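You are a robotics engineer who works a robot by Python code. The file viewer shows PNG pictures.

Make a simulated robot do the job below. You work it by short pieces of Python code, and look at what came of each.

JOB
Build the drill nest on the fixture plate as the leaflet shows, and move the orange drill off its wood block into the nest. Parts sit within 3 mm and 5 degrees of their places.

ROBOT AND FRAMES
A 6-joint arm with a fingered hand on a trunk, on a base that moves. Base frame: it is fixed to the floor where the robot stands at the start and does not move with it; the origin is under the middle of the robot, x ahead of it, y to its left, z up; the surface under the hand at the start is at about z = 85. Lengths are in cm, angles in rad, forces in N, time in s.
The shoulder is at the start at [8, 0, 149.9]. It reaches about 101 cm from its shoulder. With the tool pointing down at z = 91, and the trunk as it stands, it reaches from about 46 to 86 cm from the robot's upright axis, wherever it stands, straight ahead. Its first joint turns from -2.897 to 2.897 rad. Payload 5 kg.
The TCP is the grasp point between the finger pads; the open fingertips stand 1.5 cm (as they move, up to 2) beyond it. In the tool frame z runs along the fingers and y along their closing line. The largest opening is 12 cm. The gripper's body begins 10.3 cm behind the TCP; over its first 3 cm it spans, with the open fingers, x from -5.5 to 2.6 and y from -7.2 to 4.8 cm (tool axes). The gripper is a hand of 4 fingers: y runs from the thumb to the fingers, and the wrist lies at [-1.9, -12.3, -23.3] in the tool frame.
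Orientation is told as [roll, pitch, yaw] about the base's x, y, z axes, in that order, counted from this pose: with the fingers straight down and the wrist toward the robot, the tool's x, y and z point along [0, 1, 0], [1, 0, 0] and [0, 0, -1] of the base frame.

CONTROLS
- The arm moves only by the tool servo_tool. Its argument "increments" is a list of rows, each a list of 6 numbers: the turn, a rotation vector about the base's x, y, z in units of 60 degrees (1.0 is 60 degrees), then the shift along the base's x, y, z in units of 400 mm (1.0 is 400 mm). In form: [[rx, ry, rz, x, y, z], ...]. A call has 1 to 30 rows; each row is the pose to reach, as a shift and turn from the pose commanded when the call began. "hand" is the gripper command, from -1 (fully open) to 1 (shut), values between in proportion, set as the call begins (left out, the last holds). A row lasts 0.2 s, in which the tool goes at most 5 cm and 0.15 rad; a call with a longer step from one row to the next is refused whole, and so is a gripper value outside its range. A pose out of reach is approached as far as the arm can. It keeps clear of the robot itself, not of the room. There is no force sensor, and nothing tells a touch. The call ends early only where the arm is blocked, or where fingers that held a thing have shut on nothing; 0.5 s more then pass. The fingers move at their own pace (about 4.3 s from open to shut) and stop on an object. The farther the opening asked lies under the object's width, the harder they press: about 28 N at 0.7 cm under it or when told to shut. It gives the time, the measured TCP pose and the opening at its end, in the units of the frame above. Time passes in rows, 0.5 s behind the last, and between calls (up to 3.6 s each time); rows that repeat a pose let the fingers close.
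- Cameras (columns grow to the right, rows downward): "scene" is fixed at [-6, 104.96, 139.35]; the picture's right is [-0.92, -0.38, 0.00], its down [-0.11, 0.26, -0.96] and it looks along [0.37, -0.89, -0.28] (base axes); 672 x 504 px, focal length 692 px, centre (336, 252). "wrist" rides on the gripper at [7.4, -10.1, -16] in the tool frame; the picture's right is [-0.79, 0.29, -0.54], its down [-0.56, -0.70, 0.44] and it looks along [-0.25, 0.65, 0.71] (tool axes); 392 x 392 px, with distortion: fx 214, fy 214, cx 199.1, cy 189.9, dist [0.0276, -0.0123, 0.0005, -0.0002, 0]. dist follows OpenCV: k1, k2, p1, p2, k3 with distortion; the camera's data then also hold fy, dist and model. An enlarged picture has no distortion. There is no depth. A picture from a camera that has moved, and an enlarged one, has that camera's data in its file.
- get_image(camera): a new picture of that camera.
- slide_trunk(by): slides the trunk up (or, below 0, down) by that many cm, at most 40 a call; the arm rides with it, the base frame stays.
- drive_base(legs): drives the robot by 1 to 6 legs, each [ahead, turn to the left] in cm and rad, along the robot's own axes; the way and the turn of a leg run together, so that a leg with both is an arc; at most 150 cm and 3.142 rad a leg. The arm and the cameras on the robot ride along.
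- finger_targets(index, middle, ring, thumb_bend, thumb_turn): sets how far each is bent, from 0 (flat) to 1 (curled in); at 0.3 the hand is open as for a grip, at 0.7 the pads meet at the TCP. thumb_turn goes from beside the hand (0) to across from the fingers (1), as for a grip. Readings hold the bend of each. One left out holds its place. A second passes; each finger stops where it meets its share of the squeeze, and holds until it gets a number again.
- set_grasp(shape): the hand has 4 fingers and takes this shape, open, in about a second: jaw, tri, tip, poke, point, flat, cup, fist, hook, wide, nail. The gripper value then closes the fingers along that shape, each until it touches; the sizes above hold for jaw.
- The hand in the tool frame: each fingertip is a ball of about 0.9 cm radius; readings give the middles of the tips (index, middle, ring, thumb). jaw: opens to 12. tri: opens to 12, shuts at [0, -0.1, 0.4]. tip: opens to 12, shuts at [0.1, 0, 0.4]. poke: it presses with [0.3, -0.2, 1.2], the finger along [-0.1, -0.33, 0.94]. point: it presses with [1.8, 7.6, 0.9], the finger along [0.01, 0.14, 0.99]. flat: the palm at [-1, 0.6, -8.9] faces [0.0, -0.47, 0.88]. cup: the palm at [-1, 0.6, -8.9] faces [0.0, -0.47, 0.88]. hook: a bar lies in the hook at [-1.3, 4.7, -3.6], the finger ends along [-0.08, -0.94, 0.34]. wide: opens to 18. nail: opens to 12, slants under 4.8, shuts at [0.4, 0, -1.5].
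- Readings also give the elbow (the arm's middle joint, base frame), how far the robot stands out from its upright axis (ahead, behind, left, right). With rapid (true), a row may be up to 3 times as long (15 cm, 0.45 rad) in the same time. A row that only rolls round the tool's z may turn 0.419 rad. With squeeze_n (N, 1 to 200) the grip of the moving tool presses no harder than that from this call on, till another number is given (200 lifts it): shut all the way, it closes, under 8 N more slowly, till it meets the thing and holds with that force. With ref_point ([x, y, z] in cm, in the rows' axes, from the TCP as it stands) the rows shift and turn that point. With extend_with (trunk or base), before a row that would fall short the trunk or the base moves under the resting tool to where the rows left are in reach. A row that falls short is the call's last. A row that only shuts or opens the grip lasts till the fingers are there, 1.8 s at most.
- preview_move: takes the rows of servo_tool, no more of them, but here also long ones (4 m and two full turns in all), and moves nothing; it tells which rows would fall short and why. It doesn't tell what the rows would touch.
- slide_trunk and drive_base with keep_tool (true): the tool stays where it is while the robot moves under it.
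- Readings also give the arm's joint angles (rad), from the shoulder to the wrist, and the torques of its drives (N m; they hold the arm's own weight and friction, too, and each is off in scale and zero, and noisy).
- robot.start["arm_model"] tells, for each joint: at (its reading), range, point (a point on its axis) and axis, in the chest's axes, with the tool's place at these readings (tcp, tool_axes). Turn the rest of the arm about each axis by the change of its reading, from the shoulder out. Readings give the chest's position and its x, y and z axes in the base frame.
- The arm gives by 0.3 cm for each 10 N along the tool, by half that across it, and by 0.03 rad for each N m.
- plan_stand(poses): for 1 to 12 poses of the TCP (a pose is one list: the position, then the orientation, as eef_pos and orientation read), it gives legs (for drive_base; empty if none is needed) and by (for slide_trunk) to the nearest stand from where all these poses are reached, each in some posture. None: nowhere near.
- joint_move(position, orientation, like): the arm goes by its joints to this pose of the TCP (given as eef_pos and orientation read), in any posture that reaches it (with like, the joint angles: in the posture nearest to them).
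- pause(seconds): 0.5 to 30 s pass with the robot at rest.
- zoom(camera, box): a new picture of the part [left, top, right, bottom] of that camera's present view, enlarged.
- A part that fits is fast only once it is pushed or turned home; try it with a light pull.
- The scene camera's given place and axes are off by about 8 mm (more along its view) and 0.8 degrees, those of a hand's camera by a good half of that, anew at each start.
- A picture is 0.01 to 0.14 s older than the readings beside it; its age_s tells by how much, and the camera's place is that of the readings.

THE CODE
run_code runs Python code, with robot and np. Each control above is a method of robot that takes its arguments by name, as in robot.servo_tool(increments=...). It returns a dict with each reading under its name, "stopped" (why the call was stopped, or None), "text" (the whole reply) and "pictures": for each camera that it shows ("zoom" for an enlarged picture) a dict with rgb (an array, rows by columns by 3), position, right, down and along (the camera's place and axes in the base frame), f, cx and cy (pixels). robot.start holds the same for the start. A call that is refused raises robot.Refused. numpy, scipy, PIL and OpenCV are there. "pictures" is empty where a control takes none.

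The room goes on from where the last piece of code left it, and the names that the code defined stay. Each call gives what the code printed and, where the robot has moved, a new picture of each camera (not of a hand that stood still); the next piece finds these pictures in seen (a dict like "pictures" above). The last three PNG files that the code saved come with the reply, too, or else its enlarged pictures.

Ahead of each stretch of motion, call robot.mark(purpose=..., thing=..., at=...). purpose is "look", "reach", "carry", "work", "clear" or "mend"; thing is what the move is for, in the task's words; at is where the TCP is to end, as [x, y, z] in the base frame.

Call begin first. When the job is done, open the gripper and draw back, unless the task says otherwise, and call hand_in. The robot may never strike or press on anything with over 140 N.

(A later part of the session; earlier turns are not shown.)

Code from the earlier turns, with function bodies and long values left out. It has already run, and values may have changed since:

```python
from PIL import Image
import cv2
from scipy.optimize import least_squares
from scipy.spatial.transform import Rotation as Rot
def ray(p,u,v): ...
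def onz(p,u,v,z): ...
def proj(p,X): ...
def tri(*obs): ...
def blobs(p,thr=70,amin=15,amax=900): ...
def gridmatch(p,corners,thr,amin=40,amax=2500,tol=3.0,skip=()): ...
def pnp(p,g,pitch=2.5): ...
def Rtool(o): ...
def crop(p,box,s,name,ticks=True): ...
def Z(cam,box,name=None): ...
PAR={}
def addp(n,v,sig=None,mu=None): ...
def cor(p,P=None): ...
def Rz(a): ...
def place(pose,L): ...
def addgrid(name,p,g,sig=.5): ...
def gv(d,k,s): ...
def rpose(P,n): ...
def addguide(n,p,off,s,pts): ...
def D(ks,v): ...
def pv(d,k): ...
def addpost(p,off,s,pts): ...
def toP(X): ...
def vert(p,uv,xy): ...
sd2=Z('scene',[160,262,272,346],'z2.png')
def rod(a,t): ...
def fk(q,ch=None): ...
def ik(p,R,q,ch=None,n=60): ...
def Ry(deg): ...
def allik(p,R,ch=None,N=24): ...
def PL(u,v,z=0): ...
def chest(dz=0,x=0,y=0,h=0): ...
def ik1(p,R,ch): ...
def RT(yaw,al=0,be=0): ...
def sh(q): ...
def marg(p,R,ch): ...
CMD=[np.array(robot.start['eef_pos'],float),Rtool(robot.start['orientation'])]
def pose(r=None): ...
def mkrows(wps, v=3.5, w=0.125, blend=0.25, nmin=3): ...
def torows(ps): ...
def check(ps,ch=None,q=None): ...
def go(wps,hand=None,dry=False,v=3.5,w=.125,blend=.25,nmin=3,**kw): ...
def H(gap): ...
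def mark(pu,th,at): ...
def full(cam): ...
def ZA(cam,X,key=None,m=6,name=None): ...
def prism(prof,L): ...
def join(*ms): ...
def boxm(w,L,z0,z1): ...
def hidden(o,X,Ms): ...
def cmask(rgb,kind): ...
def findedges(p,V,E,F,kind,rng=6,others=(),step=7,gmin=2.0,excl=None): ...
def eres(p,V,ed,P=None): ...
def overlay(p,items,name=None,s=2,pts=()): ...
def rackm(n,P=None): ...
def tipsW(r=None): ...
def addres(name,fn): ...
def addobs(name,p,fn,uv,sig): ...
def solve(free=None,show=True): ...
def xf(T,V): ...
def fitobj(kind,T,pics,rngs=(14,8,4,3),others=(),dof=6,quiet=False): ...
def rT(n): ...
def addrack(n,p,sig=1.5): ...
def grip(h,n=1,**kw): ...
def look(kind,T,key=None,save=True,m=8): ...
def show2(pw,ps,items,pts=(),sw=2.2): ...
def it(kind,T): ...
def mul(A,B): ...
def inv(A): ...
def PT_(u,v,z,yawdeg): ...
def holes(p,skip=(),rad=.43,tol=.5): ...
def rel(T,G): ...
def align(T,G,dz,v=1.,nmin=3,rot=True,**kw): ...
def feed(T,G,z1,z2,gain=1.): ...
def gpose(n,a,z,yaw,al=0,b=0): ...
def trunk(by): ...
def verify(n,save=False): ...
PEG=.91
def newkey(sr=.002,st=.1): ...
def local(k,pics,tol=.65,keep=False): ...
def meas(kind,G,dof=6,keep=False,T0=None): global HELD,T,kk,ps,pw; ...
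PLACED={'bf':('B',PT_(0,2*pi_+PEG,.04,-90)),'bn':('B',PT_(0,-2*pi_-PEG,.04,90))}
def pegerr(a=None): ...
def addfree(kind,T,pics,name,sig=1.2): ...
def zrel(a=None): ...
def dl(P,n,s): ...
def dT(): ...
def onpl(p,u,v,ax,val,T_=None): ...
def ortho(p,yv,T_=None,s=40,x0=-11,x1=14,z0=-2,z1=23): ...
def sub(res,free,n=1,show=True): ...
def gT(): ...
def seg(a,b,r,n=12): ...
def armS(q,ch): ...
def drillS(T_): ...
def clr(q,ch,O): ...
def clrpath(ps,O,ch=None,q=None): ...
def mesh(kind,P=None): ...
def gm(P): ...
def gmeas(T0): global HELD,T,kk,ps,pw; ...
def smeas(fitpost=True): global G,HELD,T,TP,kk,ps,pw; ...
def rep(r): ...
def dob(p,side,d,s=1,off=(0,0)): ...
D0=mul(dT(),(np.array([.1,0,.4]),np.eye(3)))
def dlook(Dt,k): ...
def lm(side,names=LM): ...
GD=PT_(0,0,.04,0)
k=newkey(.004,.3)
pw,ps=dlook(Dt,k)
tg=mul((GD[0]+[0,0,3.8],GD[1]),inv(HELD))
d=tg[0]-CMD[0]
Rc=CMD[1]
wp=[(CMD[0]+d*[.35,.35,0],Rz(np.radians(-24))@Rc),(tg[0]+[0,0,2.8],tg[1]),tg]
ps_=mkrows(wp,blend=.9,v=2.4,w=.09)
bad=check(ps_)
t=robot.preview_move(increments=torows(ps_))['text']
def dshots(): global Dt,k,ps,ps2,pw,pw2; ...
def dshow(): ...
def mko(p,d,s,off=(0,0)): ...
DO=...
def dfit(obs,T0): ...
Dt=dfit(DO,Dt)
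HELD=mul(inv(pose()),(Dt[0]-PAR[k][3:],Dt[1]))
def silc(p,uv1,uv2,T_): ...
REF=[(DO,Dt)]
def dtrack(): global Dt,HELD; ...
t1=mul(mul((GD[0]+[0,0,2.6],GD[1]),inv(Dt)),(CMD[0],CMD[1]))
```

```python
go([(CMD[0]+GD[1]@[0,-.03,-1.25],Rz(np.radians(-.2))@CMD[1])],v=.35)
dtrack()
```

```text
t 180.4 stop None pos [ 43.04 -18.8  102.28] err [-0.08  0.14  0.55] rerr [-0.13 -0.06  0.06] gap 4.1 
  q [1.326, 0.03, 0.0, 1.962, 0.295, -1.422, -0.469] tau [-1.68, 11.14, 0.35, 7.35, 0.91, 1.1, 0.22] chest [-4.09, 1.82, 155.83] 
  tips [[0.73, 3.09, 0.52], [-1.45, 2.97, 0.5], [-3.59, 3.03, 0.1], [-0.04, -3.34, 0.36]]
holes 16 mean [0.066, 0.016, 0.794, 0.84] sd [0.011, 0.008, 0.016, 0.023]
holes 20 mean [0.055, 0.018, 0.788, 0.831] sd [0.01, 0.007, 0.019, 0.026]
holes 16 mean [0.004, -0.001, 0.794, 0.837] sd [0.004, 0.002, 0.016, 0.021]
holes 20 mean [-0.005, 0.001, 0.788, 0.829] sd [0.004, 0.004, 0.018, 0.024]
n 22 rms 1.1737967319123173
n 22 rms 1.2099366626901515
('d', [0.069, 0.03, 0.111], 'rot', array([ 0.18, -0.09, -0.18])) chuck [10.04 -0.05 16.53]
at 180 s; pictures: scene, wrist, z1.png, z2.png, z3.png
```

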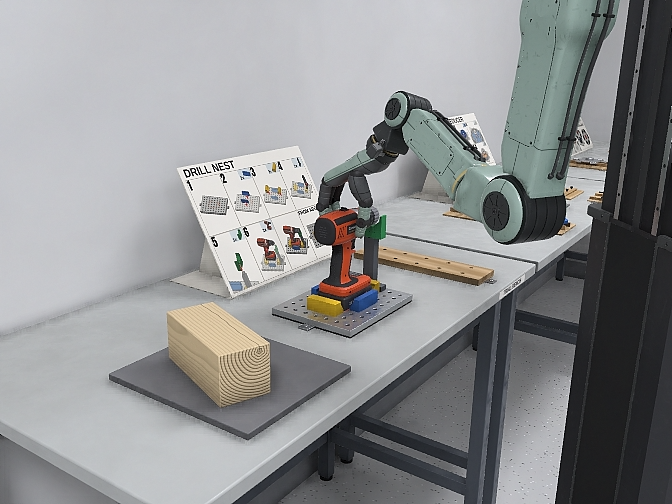

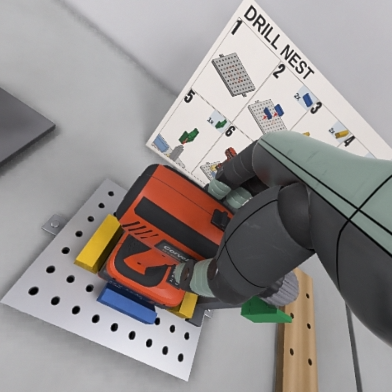

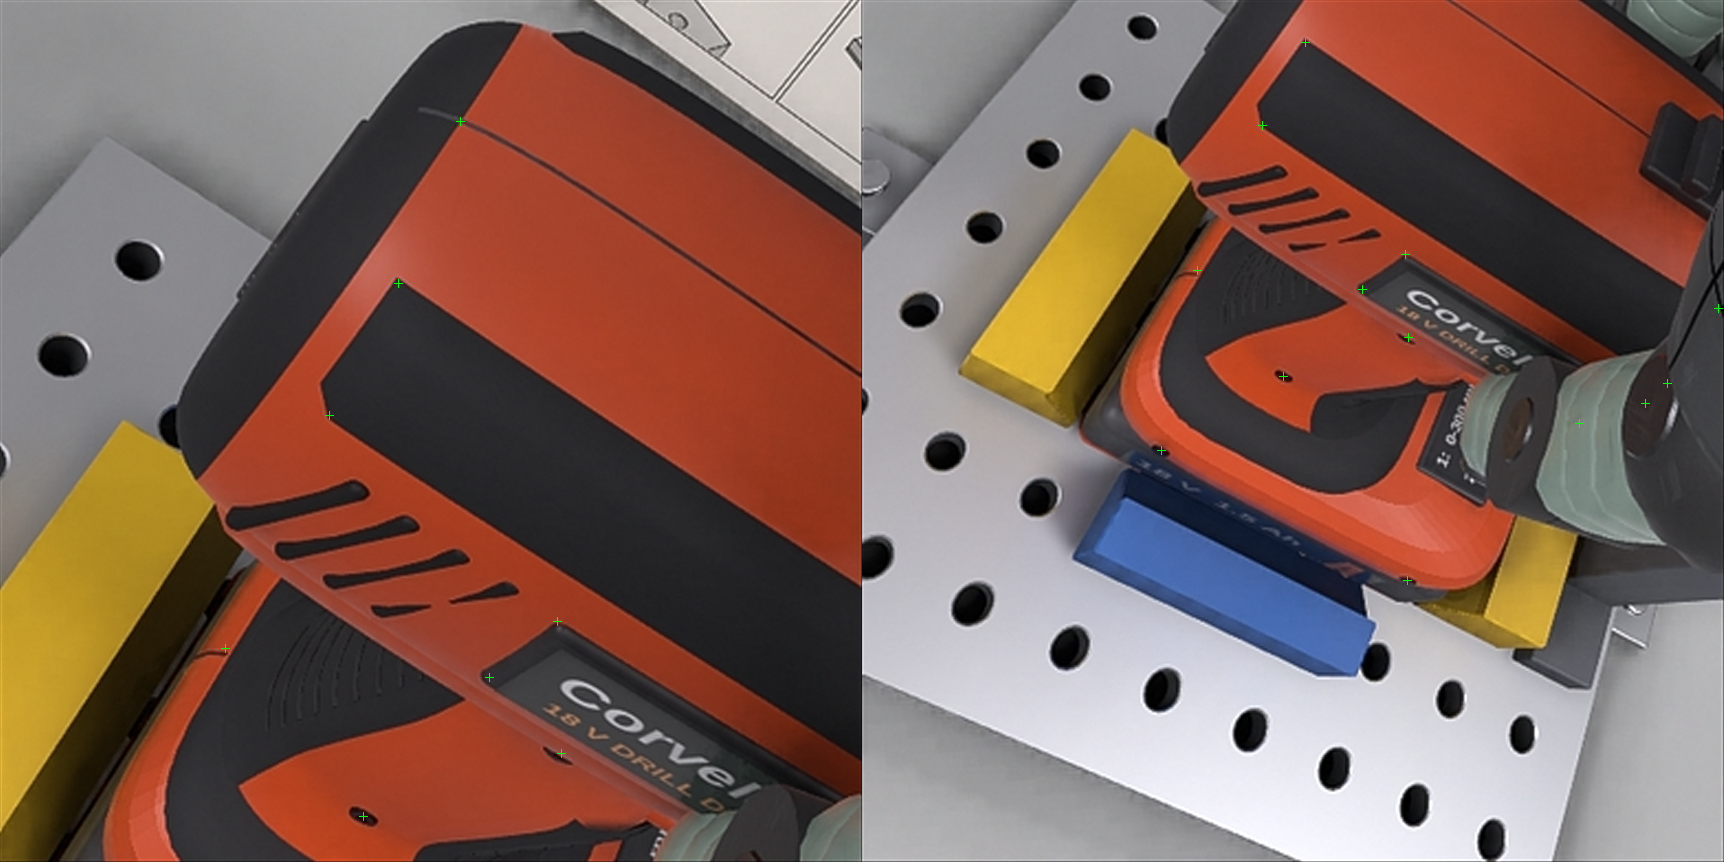

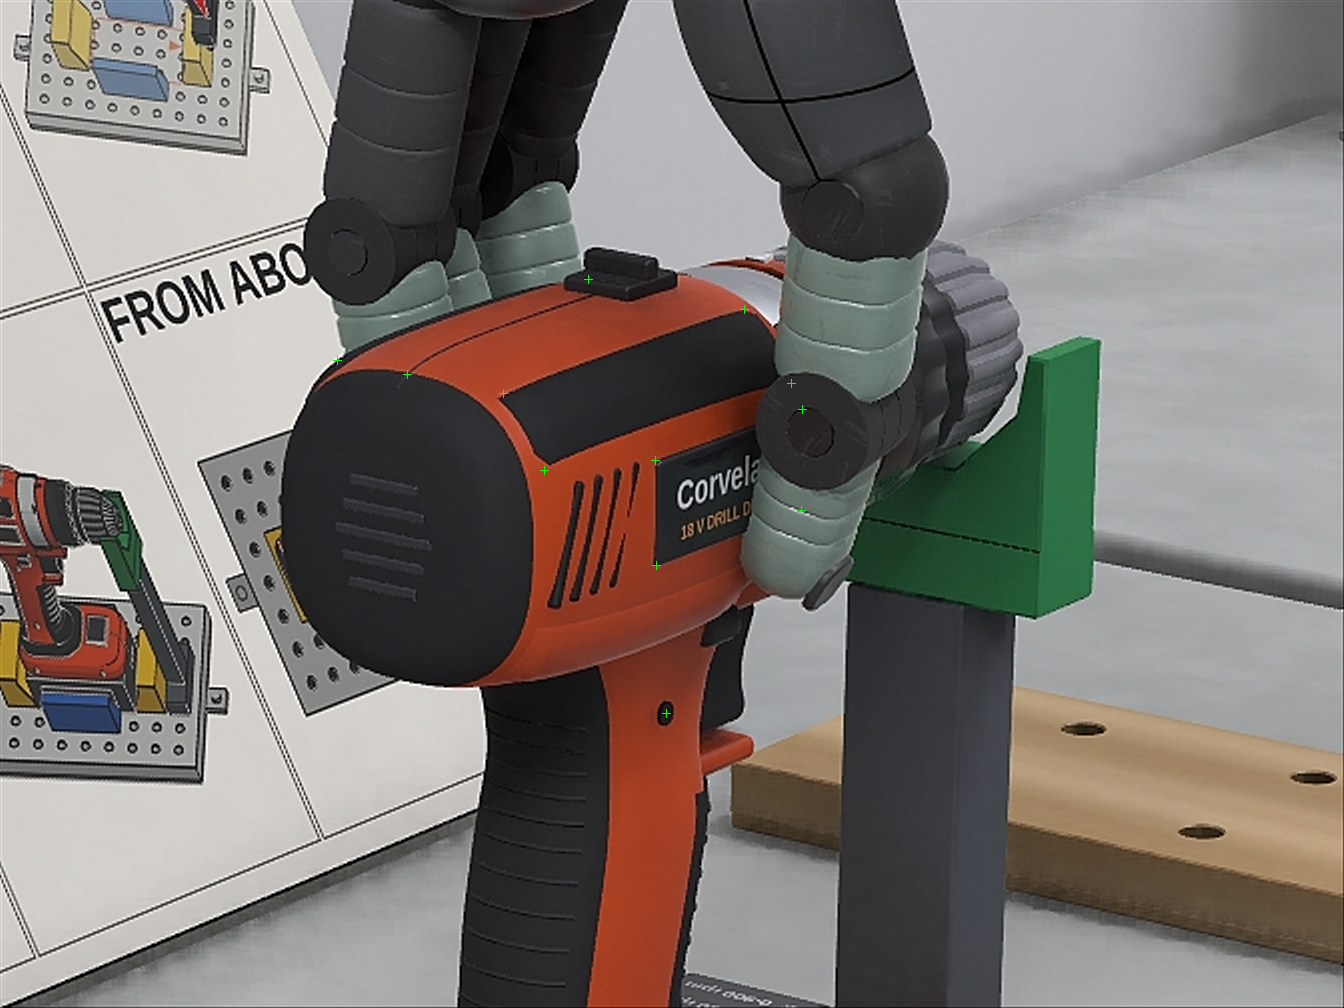

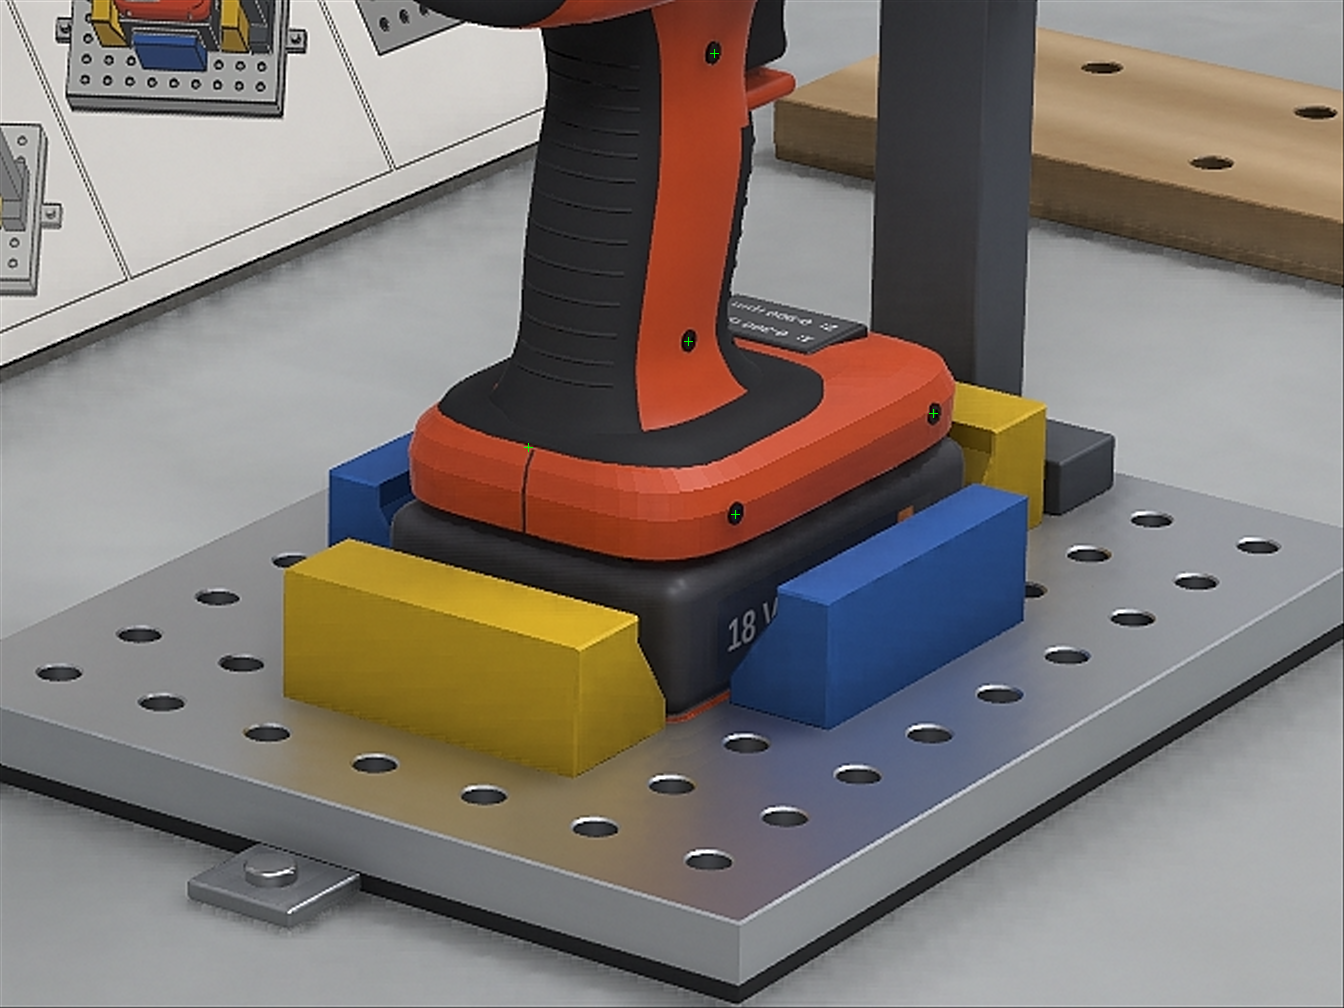

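```python
end=CMD[0]+[-7,1.5,12]
mark('clear','orange drill',end)
r=robot.servo_tool(increments=[[0,0,0,0,0,.4/40]]*5,hand=-1.);CMD[0]=CMD[0]+[0,0,.4];rep(r)
if r['finger_gap']<7.2: r=grip(-1)
assert r['finger_gap']>7.2
wp=[(CMD[0]+[0,0,9],None),(end,None)]
if not check(mkrows(wp,v=2.5,blend=.7)): go(wp,v=2.5,blend=.7,hand=-1)
HELD=mul(inv(pose()),Dt)
dtrack()
allm={m:(it(*PLACED[m])[0],it(*PLACED[m])[2]) for m in PLACED}
V,E,F=join(boxm(10.6,7.4,0,5.2),boxm(5,3.6,5,13));allm['d']=(xf(Dt,V),F);V,E,F=boxm(19,5.8,13,20);allm['d2']=(xf(Dt,V+[1.4,0,0]),F)
pi_=PAR['pitch'][0]
NOM=dict(bf=PT_(0,2*pi_+PEG,.04,-90),bn=PT_(0,-2*pi_-PEG,.04,90),yr=PT_(3*pi_+PEG,0,.04,180),yl=PT_(-3*pi_-PEG,0,.04,0),po=PT_(4*pi_,0,.04,0),g=PT_(4*pi_,0,.04+11.6,-90))
for m,(kind,T_) in PLACED.items():
    a,b=look(kind,T_,k);T2,e=fitobj(kind,T_,[a,b],rngs=(5,3,3),others=[allm[x] for x in allm if x!=m]);print(m,rel(T2,NOM[m]))
p=ZA('scene',np.vstack([it(*PLACED[m])[0] for m in PLACED]+[xf(Dt,[[0,0,21]])]));overlay(p,[it(PLACED[m][0],NOM[m]) for m in PLACED],'z2.png')
p=ZA('wrist',np.vstack([it(*PLACED[m])[0] for m in PLACED]+[xf(Dt,[[-8,0,21]])]),k);overlay(p,[],'z3.png',2.6);
```

```text
t 181.9 stop None pos [ 42.99 -18.97 102.21] err [-0.13 -0.03  0.08] rerr [-0.11 -0.01  0.06] gap 8.54 
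  q [1.326, 0.033, 0.0, 1.962, 0.295, -1.429, -0.468] tau [-0.61, 13.33, 0.51, 7.32, 0.51, 1.32, 0.21] chest [-4.08, 1.84, 155.81] 
  tips [[0.86, 5.18, 0.51], [-1.38, 5.1, 0.49], [-3.65, 5.21, 0.09], [-0.16, -5.19, 0.41]]
rows 9 bad [] qmin [ 1.33  0.04  1.97  0.29 -1.82 -0.46] qmax [ 1.44  0.12  2.34  0.36 -1.45 -0.4 ]
t 185.1 stop None pos [ 36.1  -17.39 113.84] err [-0.02  0.05  0.11] rerr [-0.1   0.05  0.01] gap 11.9 
  q [1.436, 0.038, 0.0, 2.344, 0.361, -1.824, -0.429] tau [-1.59, 11.76, 0.18, 5.59, 0.34, 1.28, 0.24] chest [-4.07, 1.84, 155.81] 
  tips [[0.79, 6.69, 0.4], [-1.34, 6.91, 0.53], [-3.6, 6.93, -0.04], [0.02, -6.95, 0.19]]
holes 18 mean [-0.083, -0.087, 0.777, 0.824] sd [0.006, 0.011, 0.043, 0.013]
holes 20 mean [-0.094, -0.086, 0.779, 0.812] sd [0.006, 0.011, 0.021, 0.016]
holes 17 mean [0.005, -0.001, 0.786, 0.825] sd [0.005, 0.007, 0.023, 0.013]
holes 20 mean [-0.007, 0.001, 0.778, 0.811] sd [0.005, 0.01, 0.022, 0.015]
n 22 rms 4.19014583271929
n 22 rms 1.252751510243717
('d', [0.07, 0.021, 0.102], 'rot', array([ 0.12, -0.03, -0.24])) chuck [10.06 -0.05 16.51]
fit B [(10, 0.04)]
bf ('d', [-0.06, 0.084, 0.162], 'rot', array([3.07, 1.52, 0.87]))
fit B [(74, 0.18), (86, 0.41)]
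bn ('d', [0.037, -0.016, -0.002], 'rot', array([-0.3 ,  0.29, -0.06]))
fit Y [(53, 0.35), (18, 0.54)]
yr ('d', [-0.028, -0.007, -0.013], 'rot', array([-0.63, -0.29, -0.35]))
fit Y [(71, 0.24), (89, 0.47)]
yl ('d', [0.05, -0.02, -0.015], 'rot', array([ 0.42, -0.01,  0.12]))
fit P [(51, 0.18), (59, 0.36)]
po ('d', [0.006, 0.034, -0.011], 'rot', array([-0.01,  0.03, -0.16]))
fit G [(1, 0.14), (52, 0.32)]
g ('d', [0.197, -0.4, 0.228], 'rot', array([1.27, 0.83, 0.48]))
at 185 s; pictures: scene, wrist, z1.png, z2.png, z3.png
```

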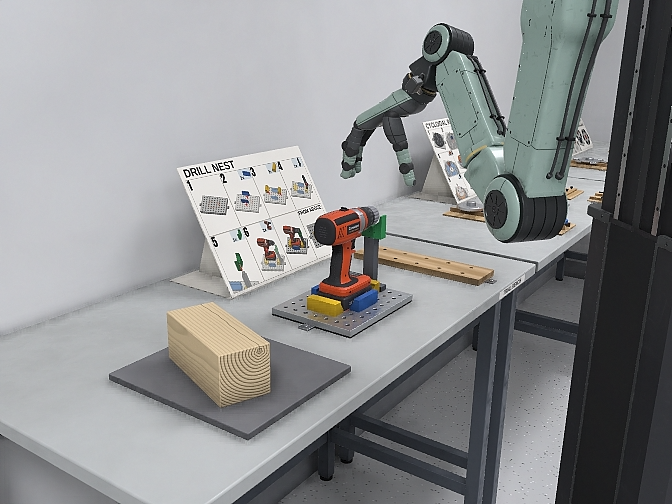

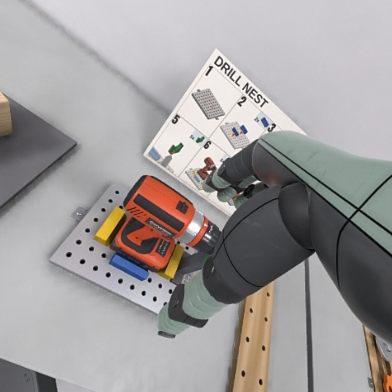

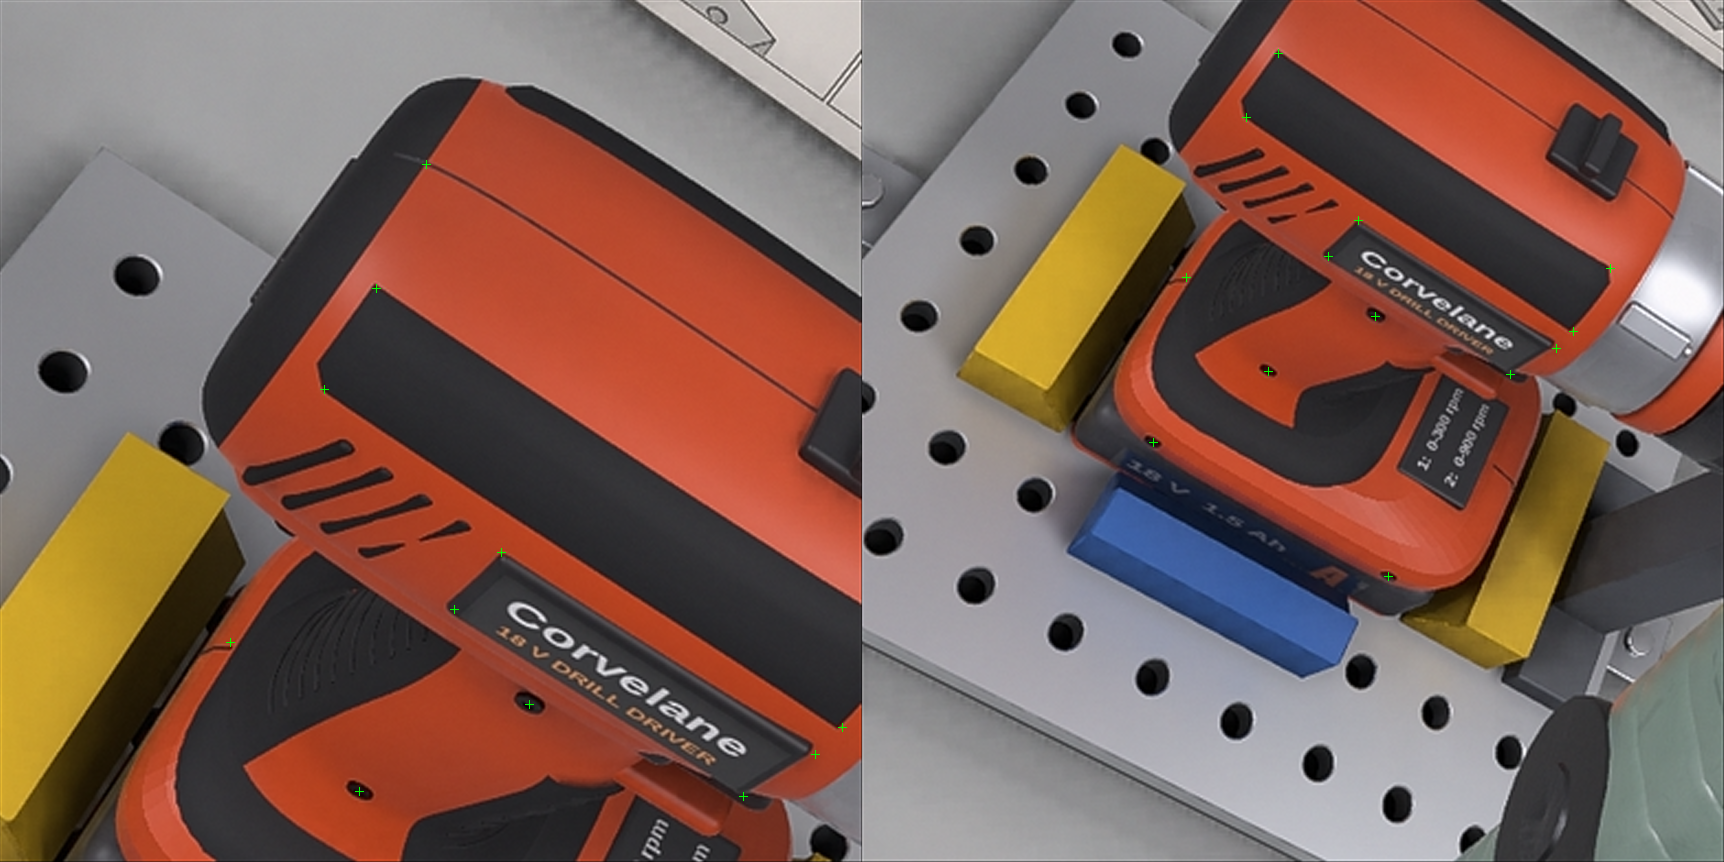

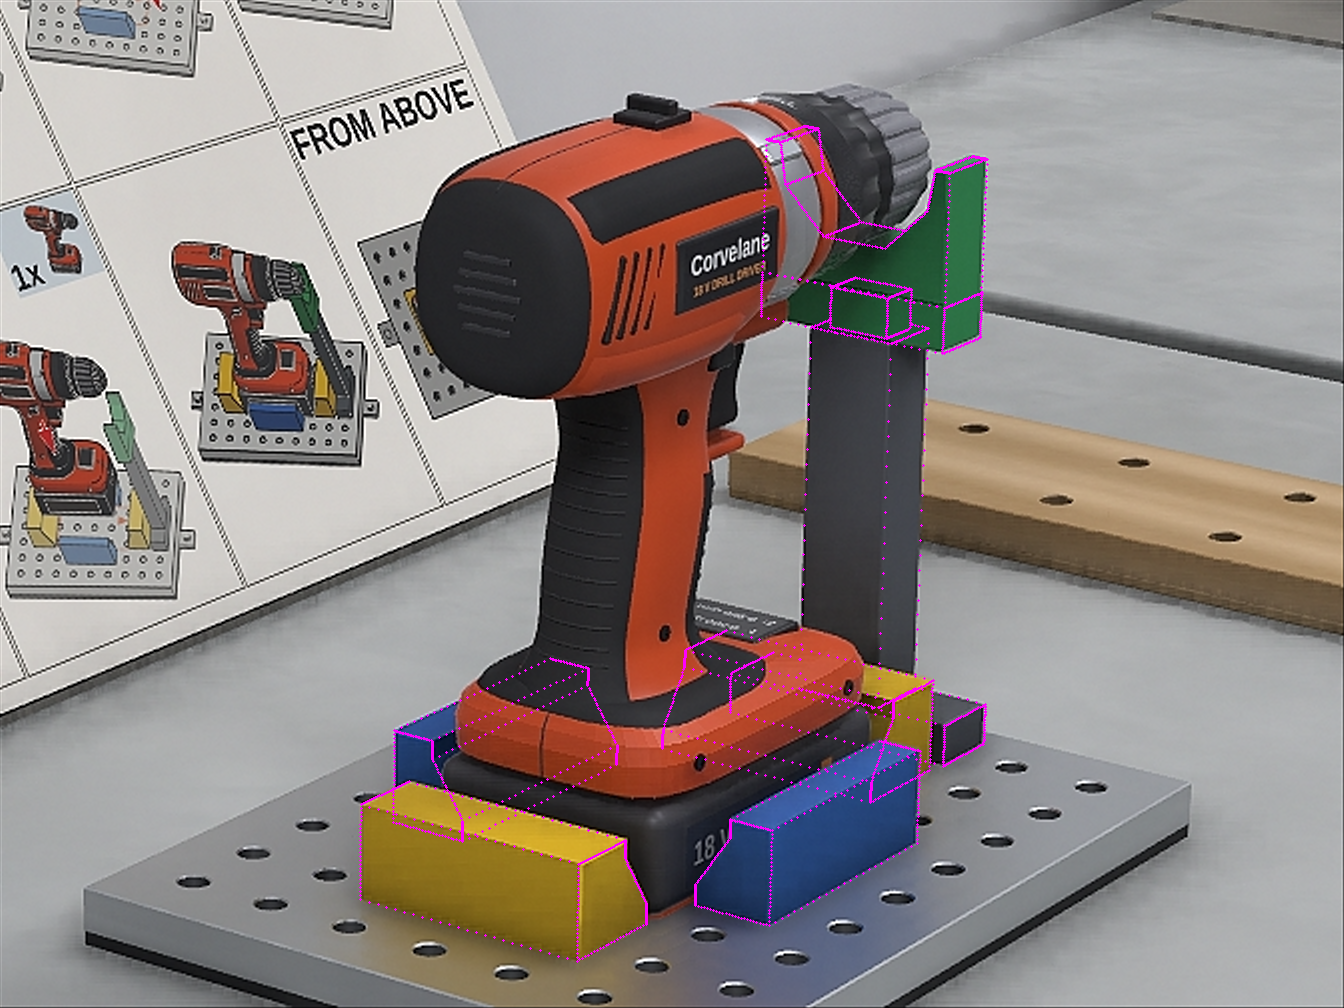

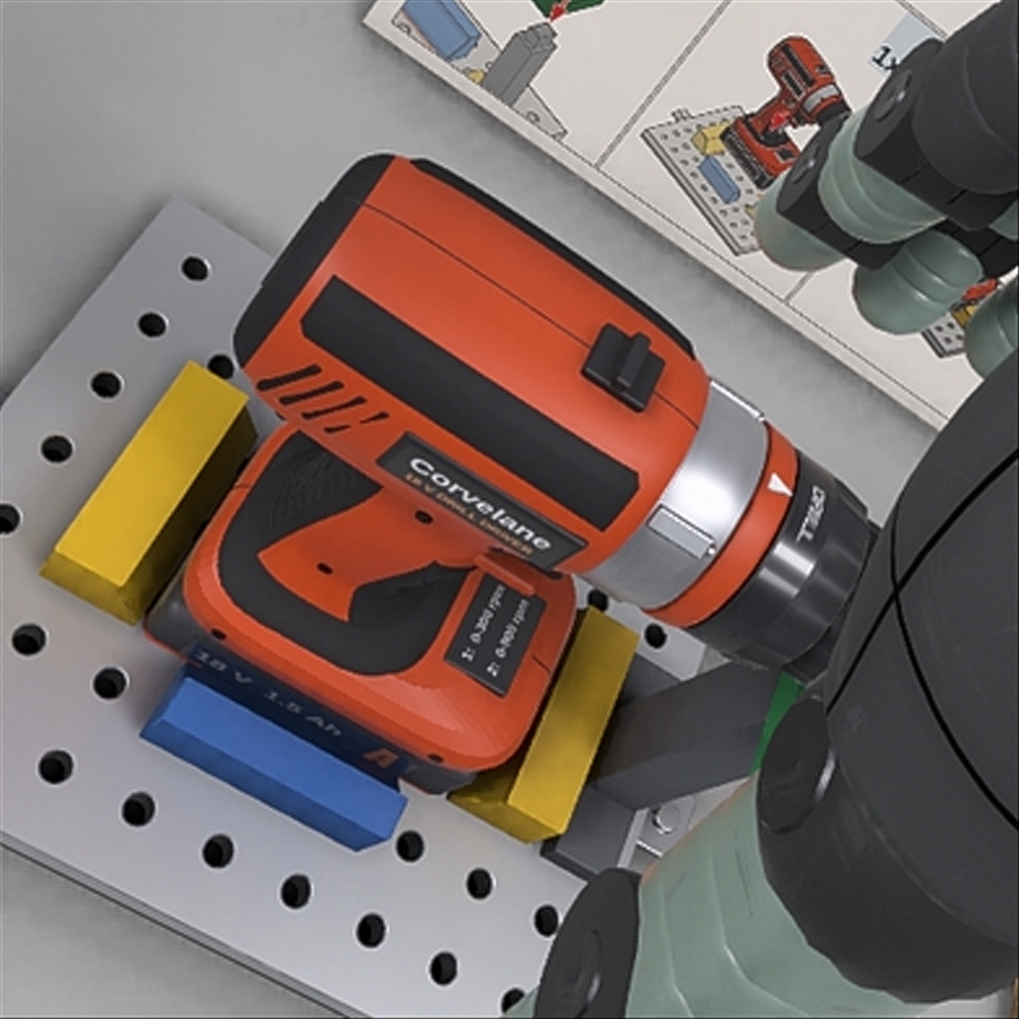

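Request:
hand_in()

```text
Handed in.
```

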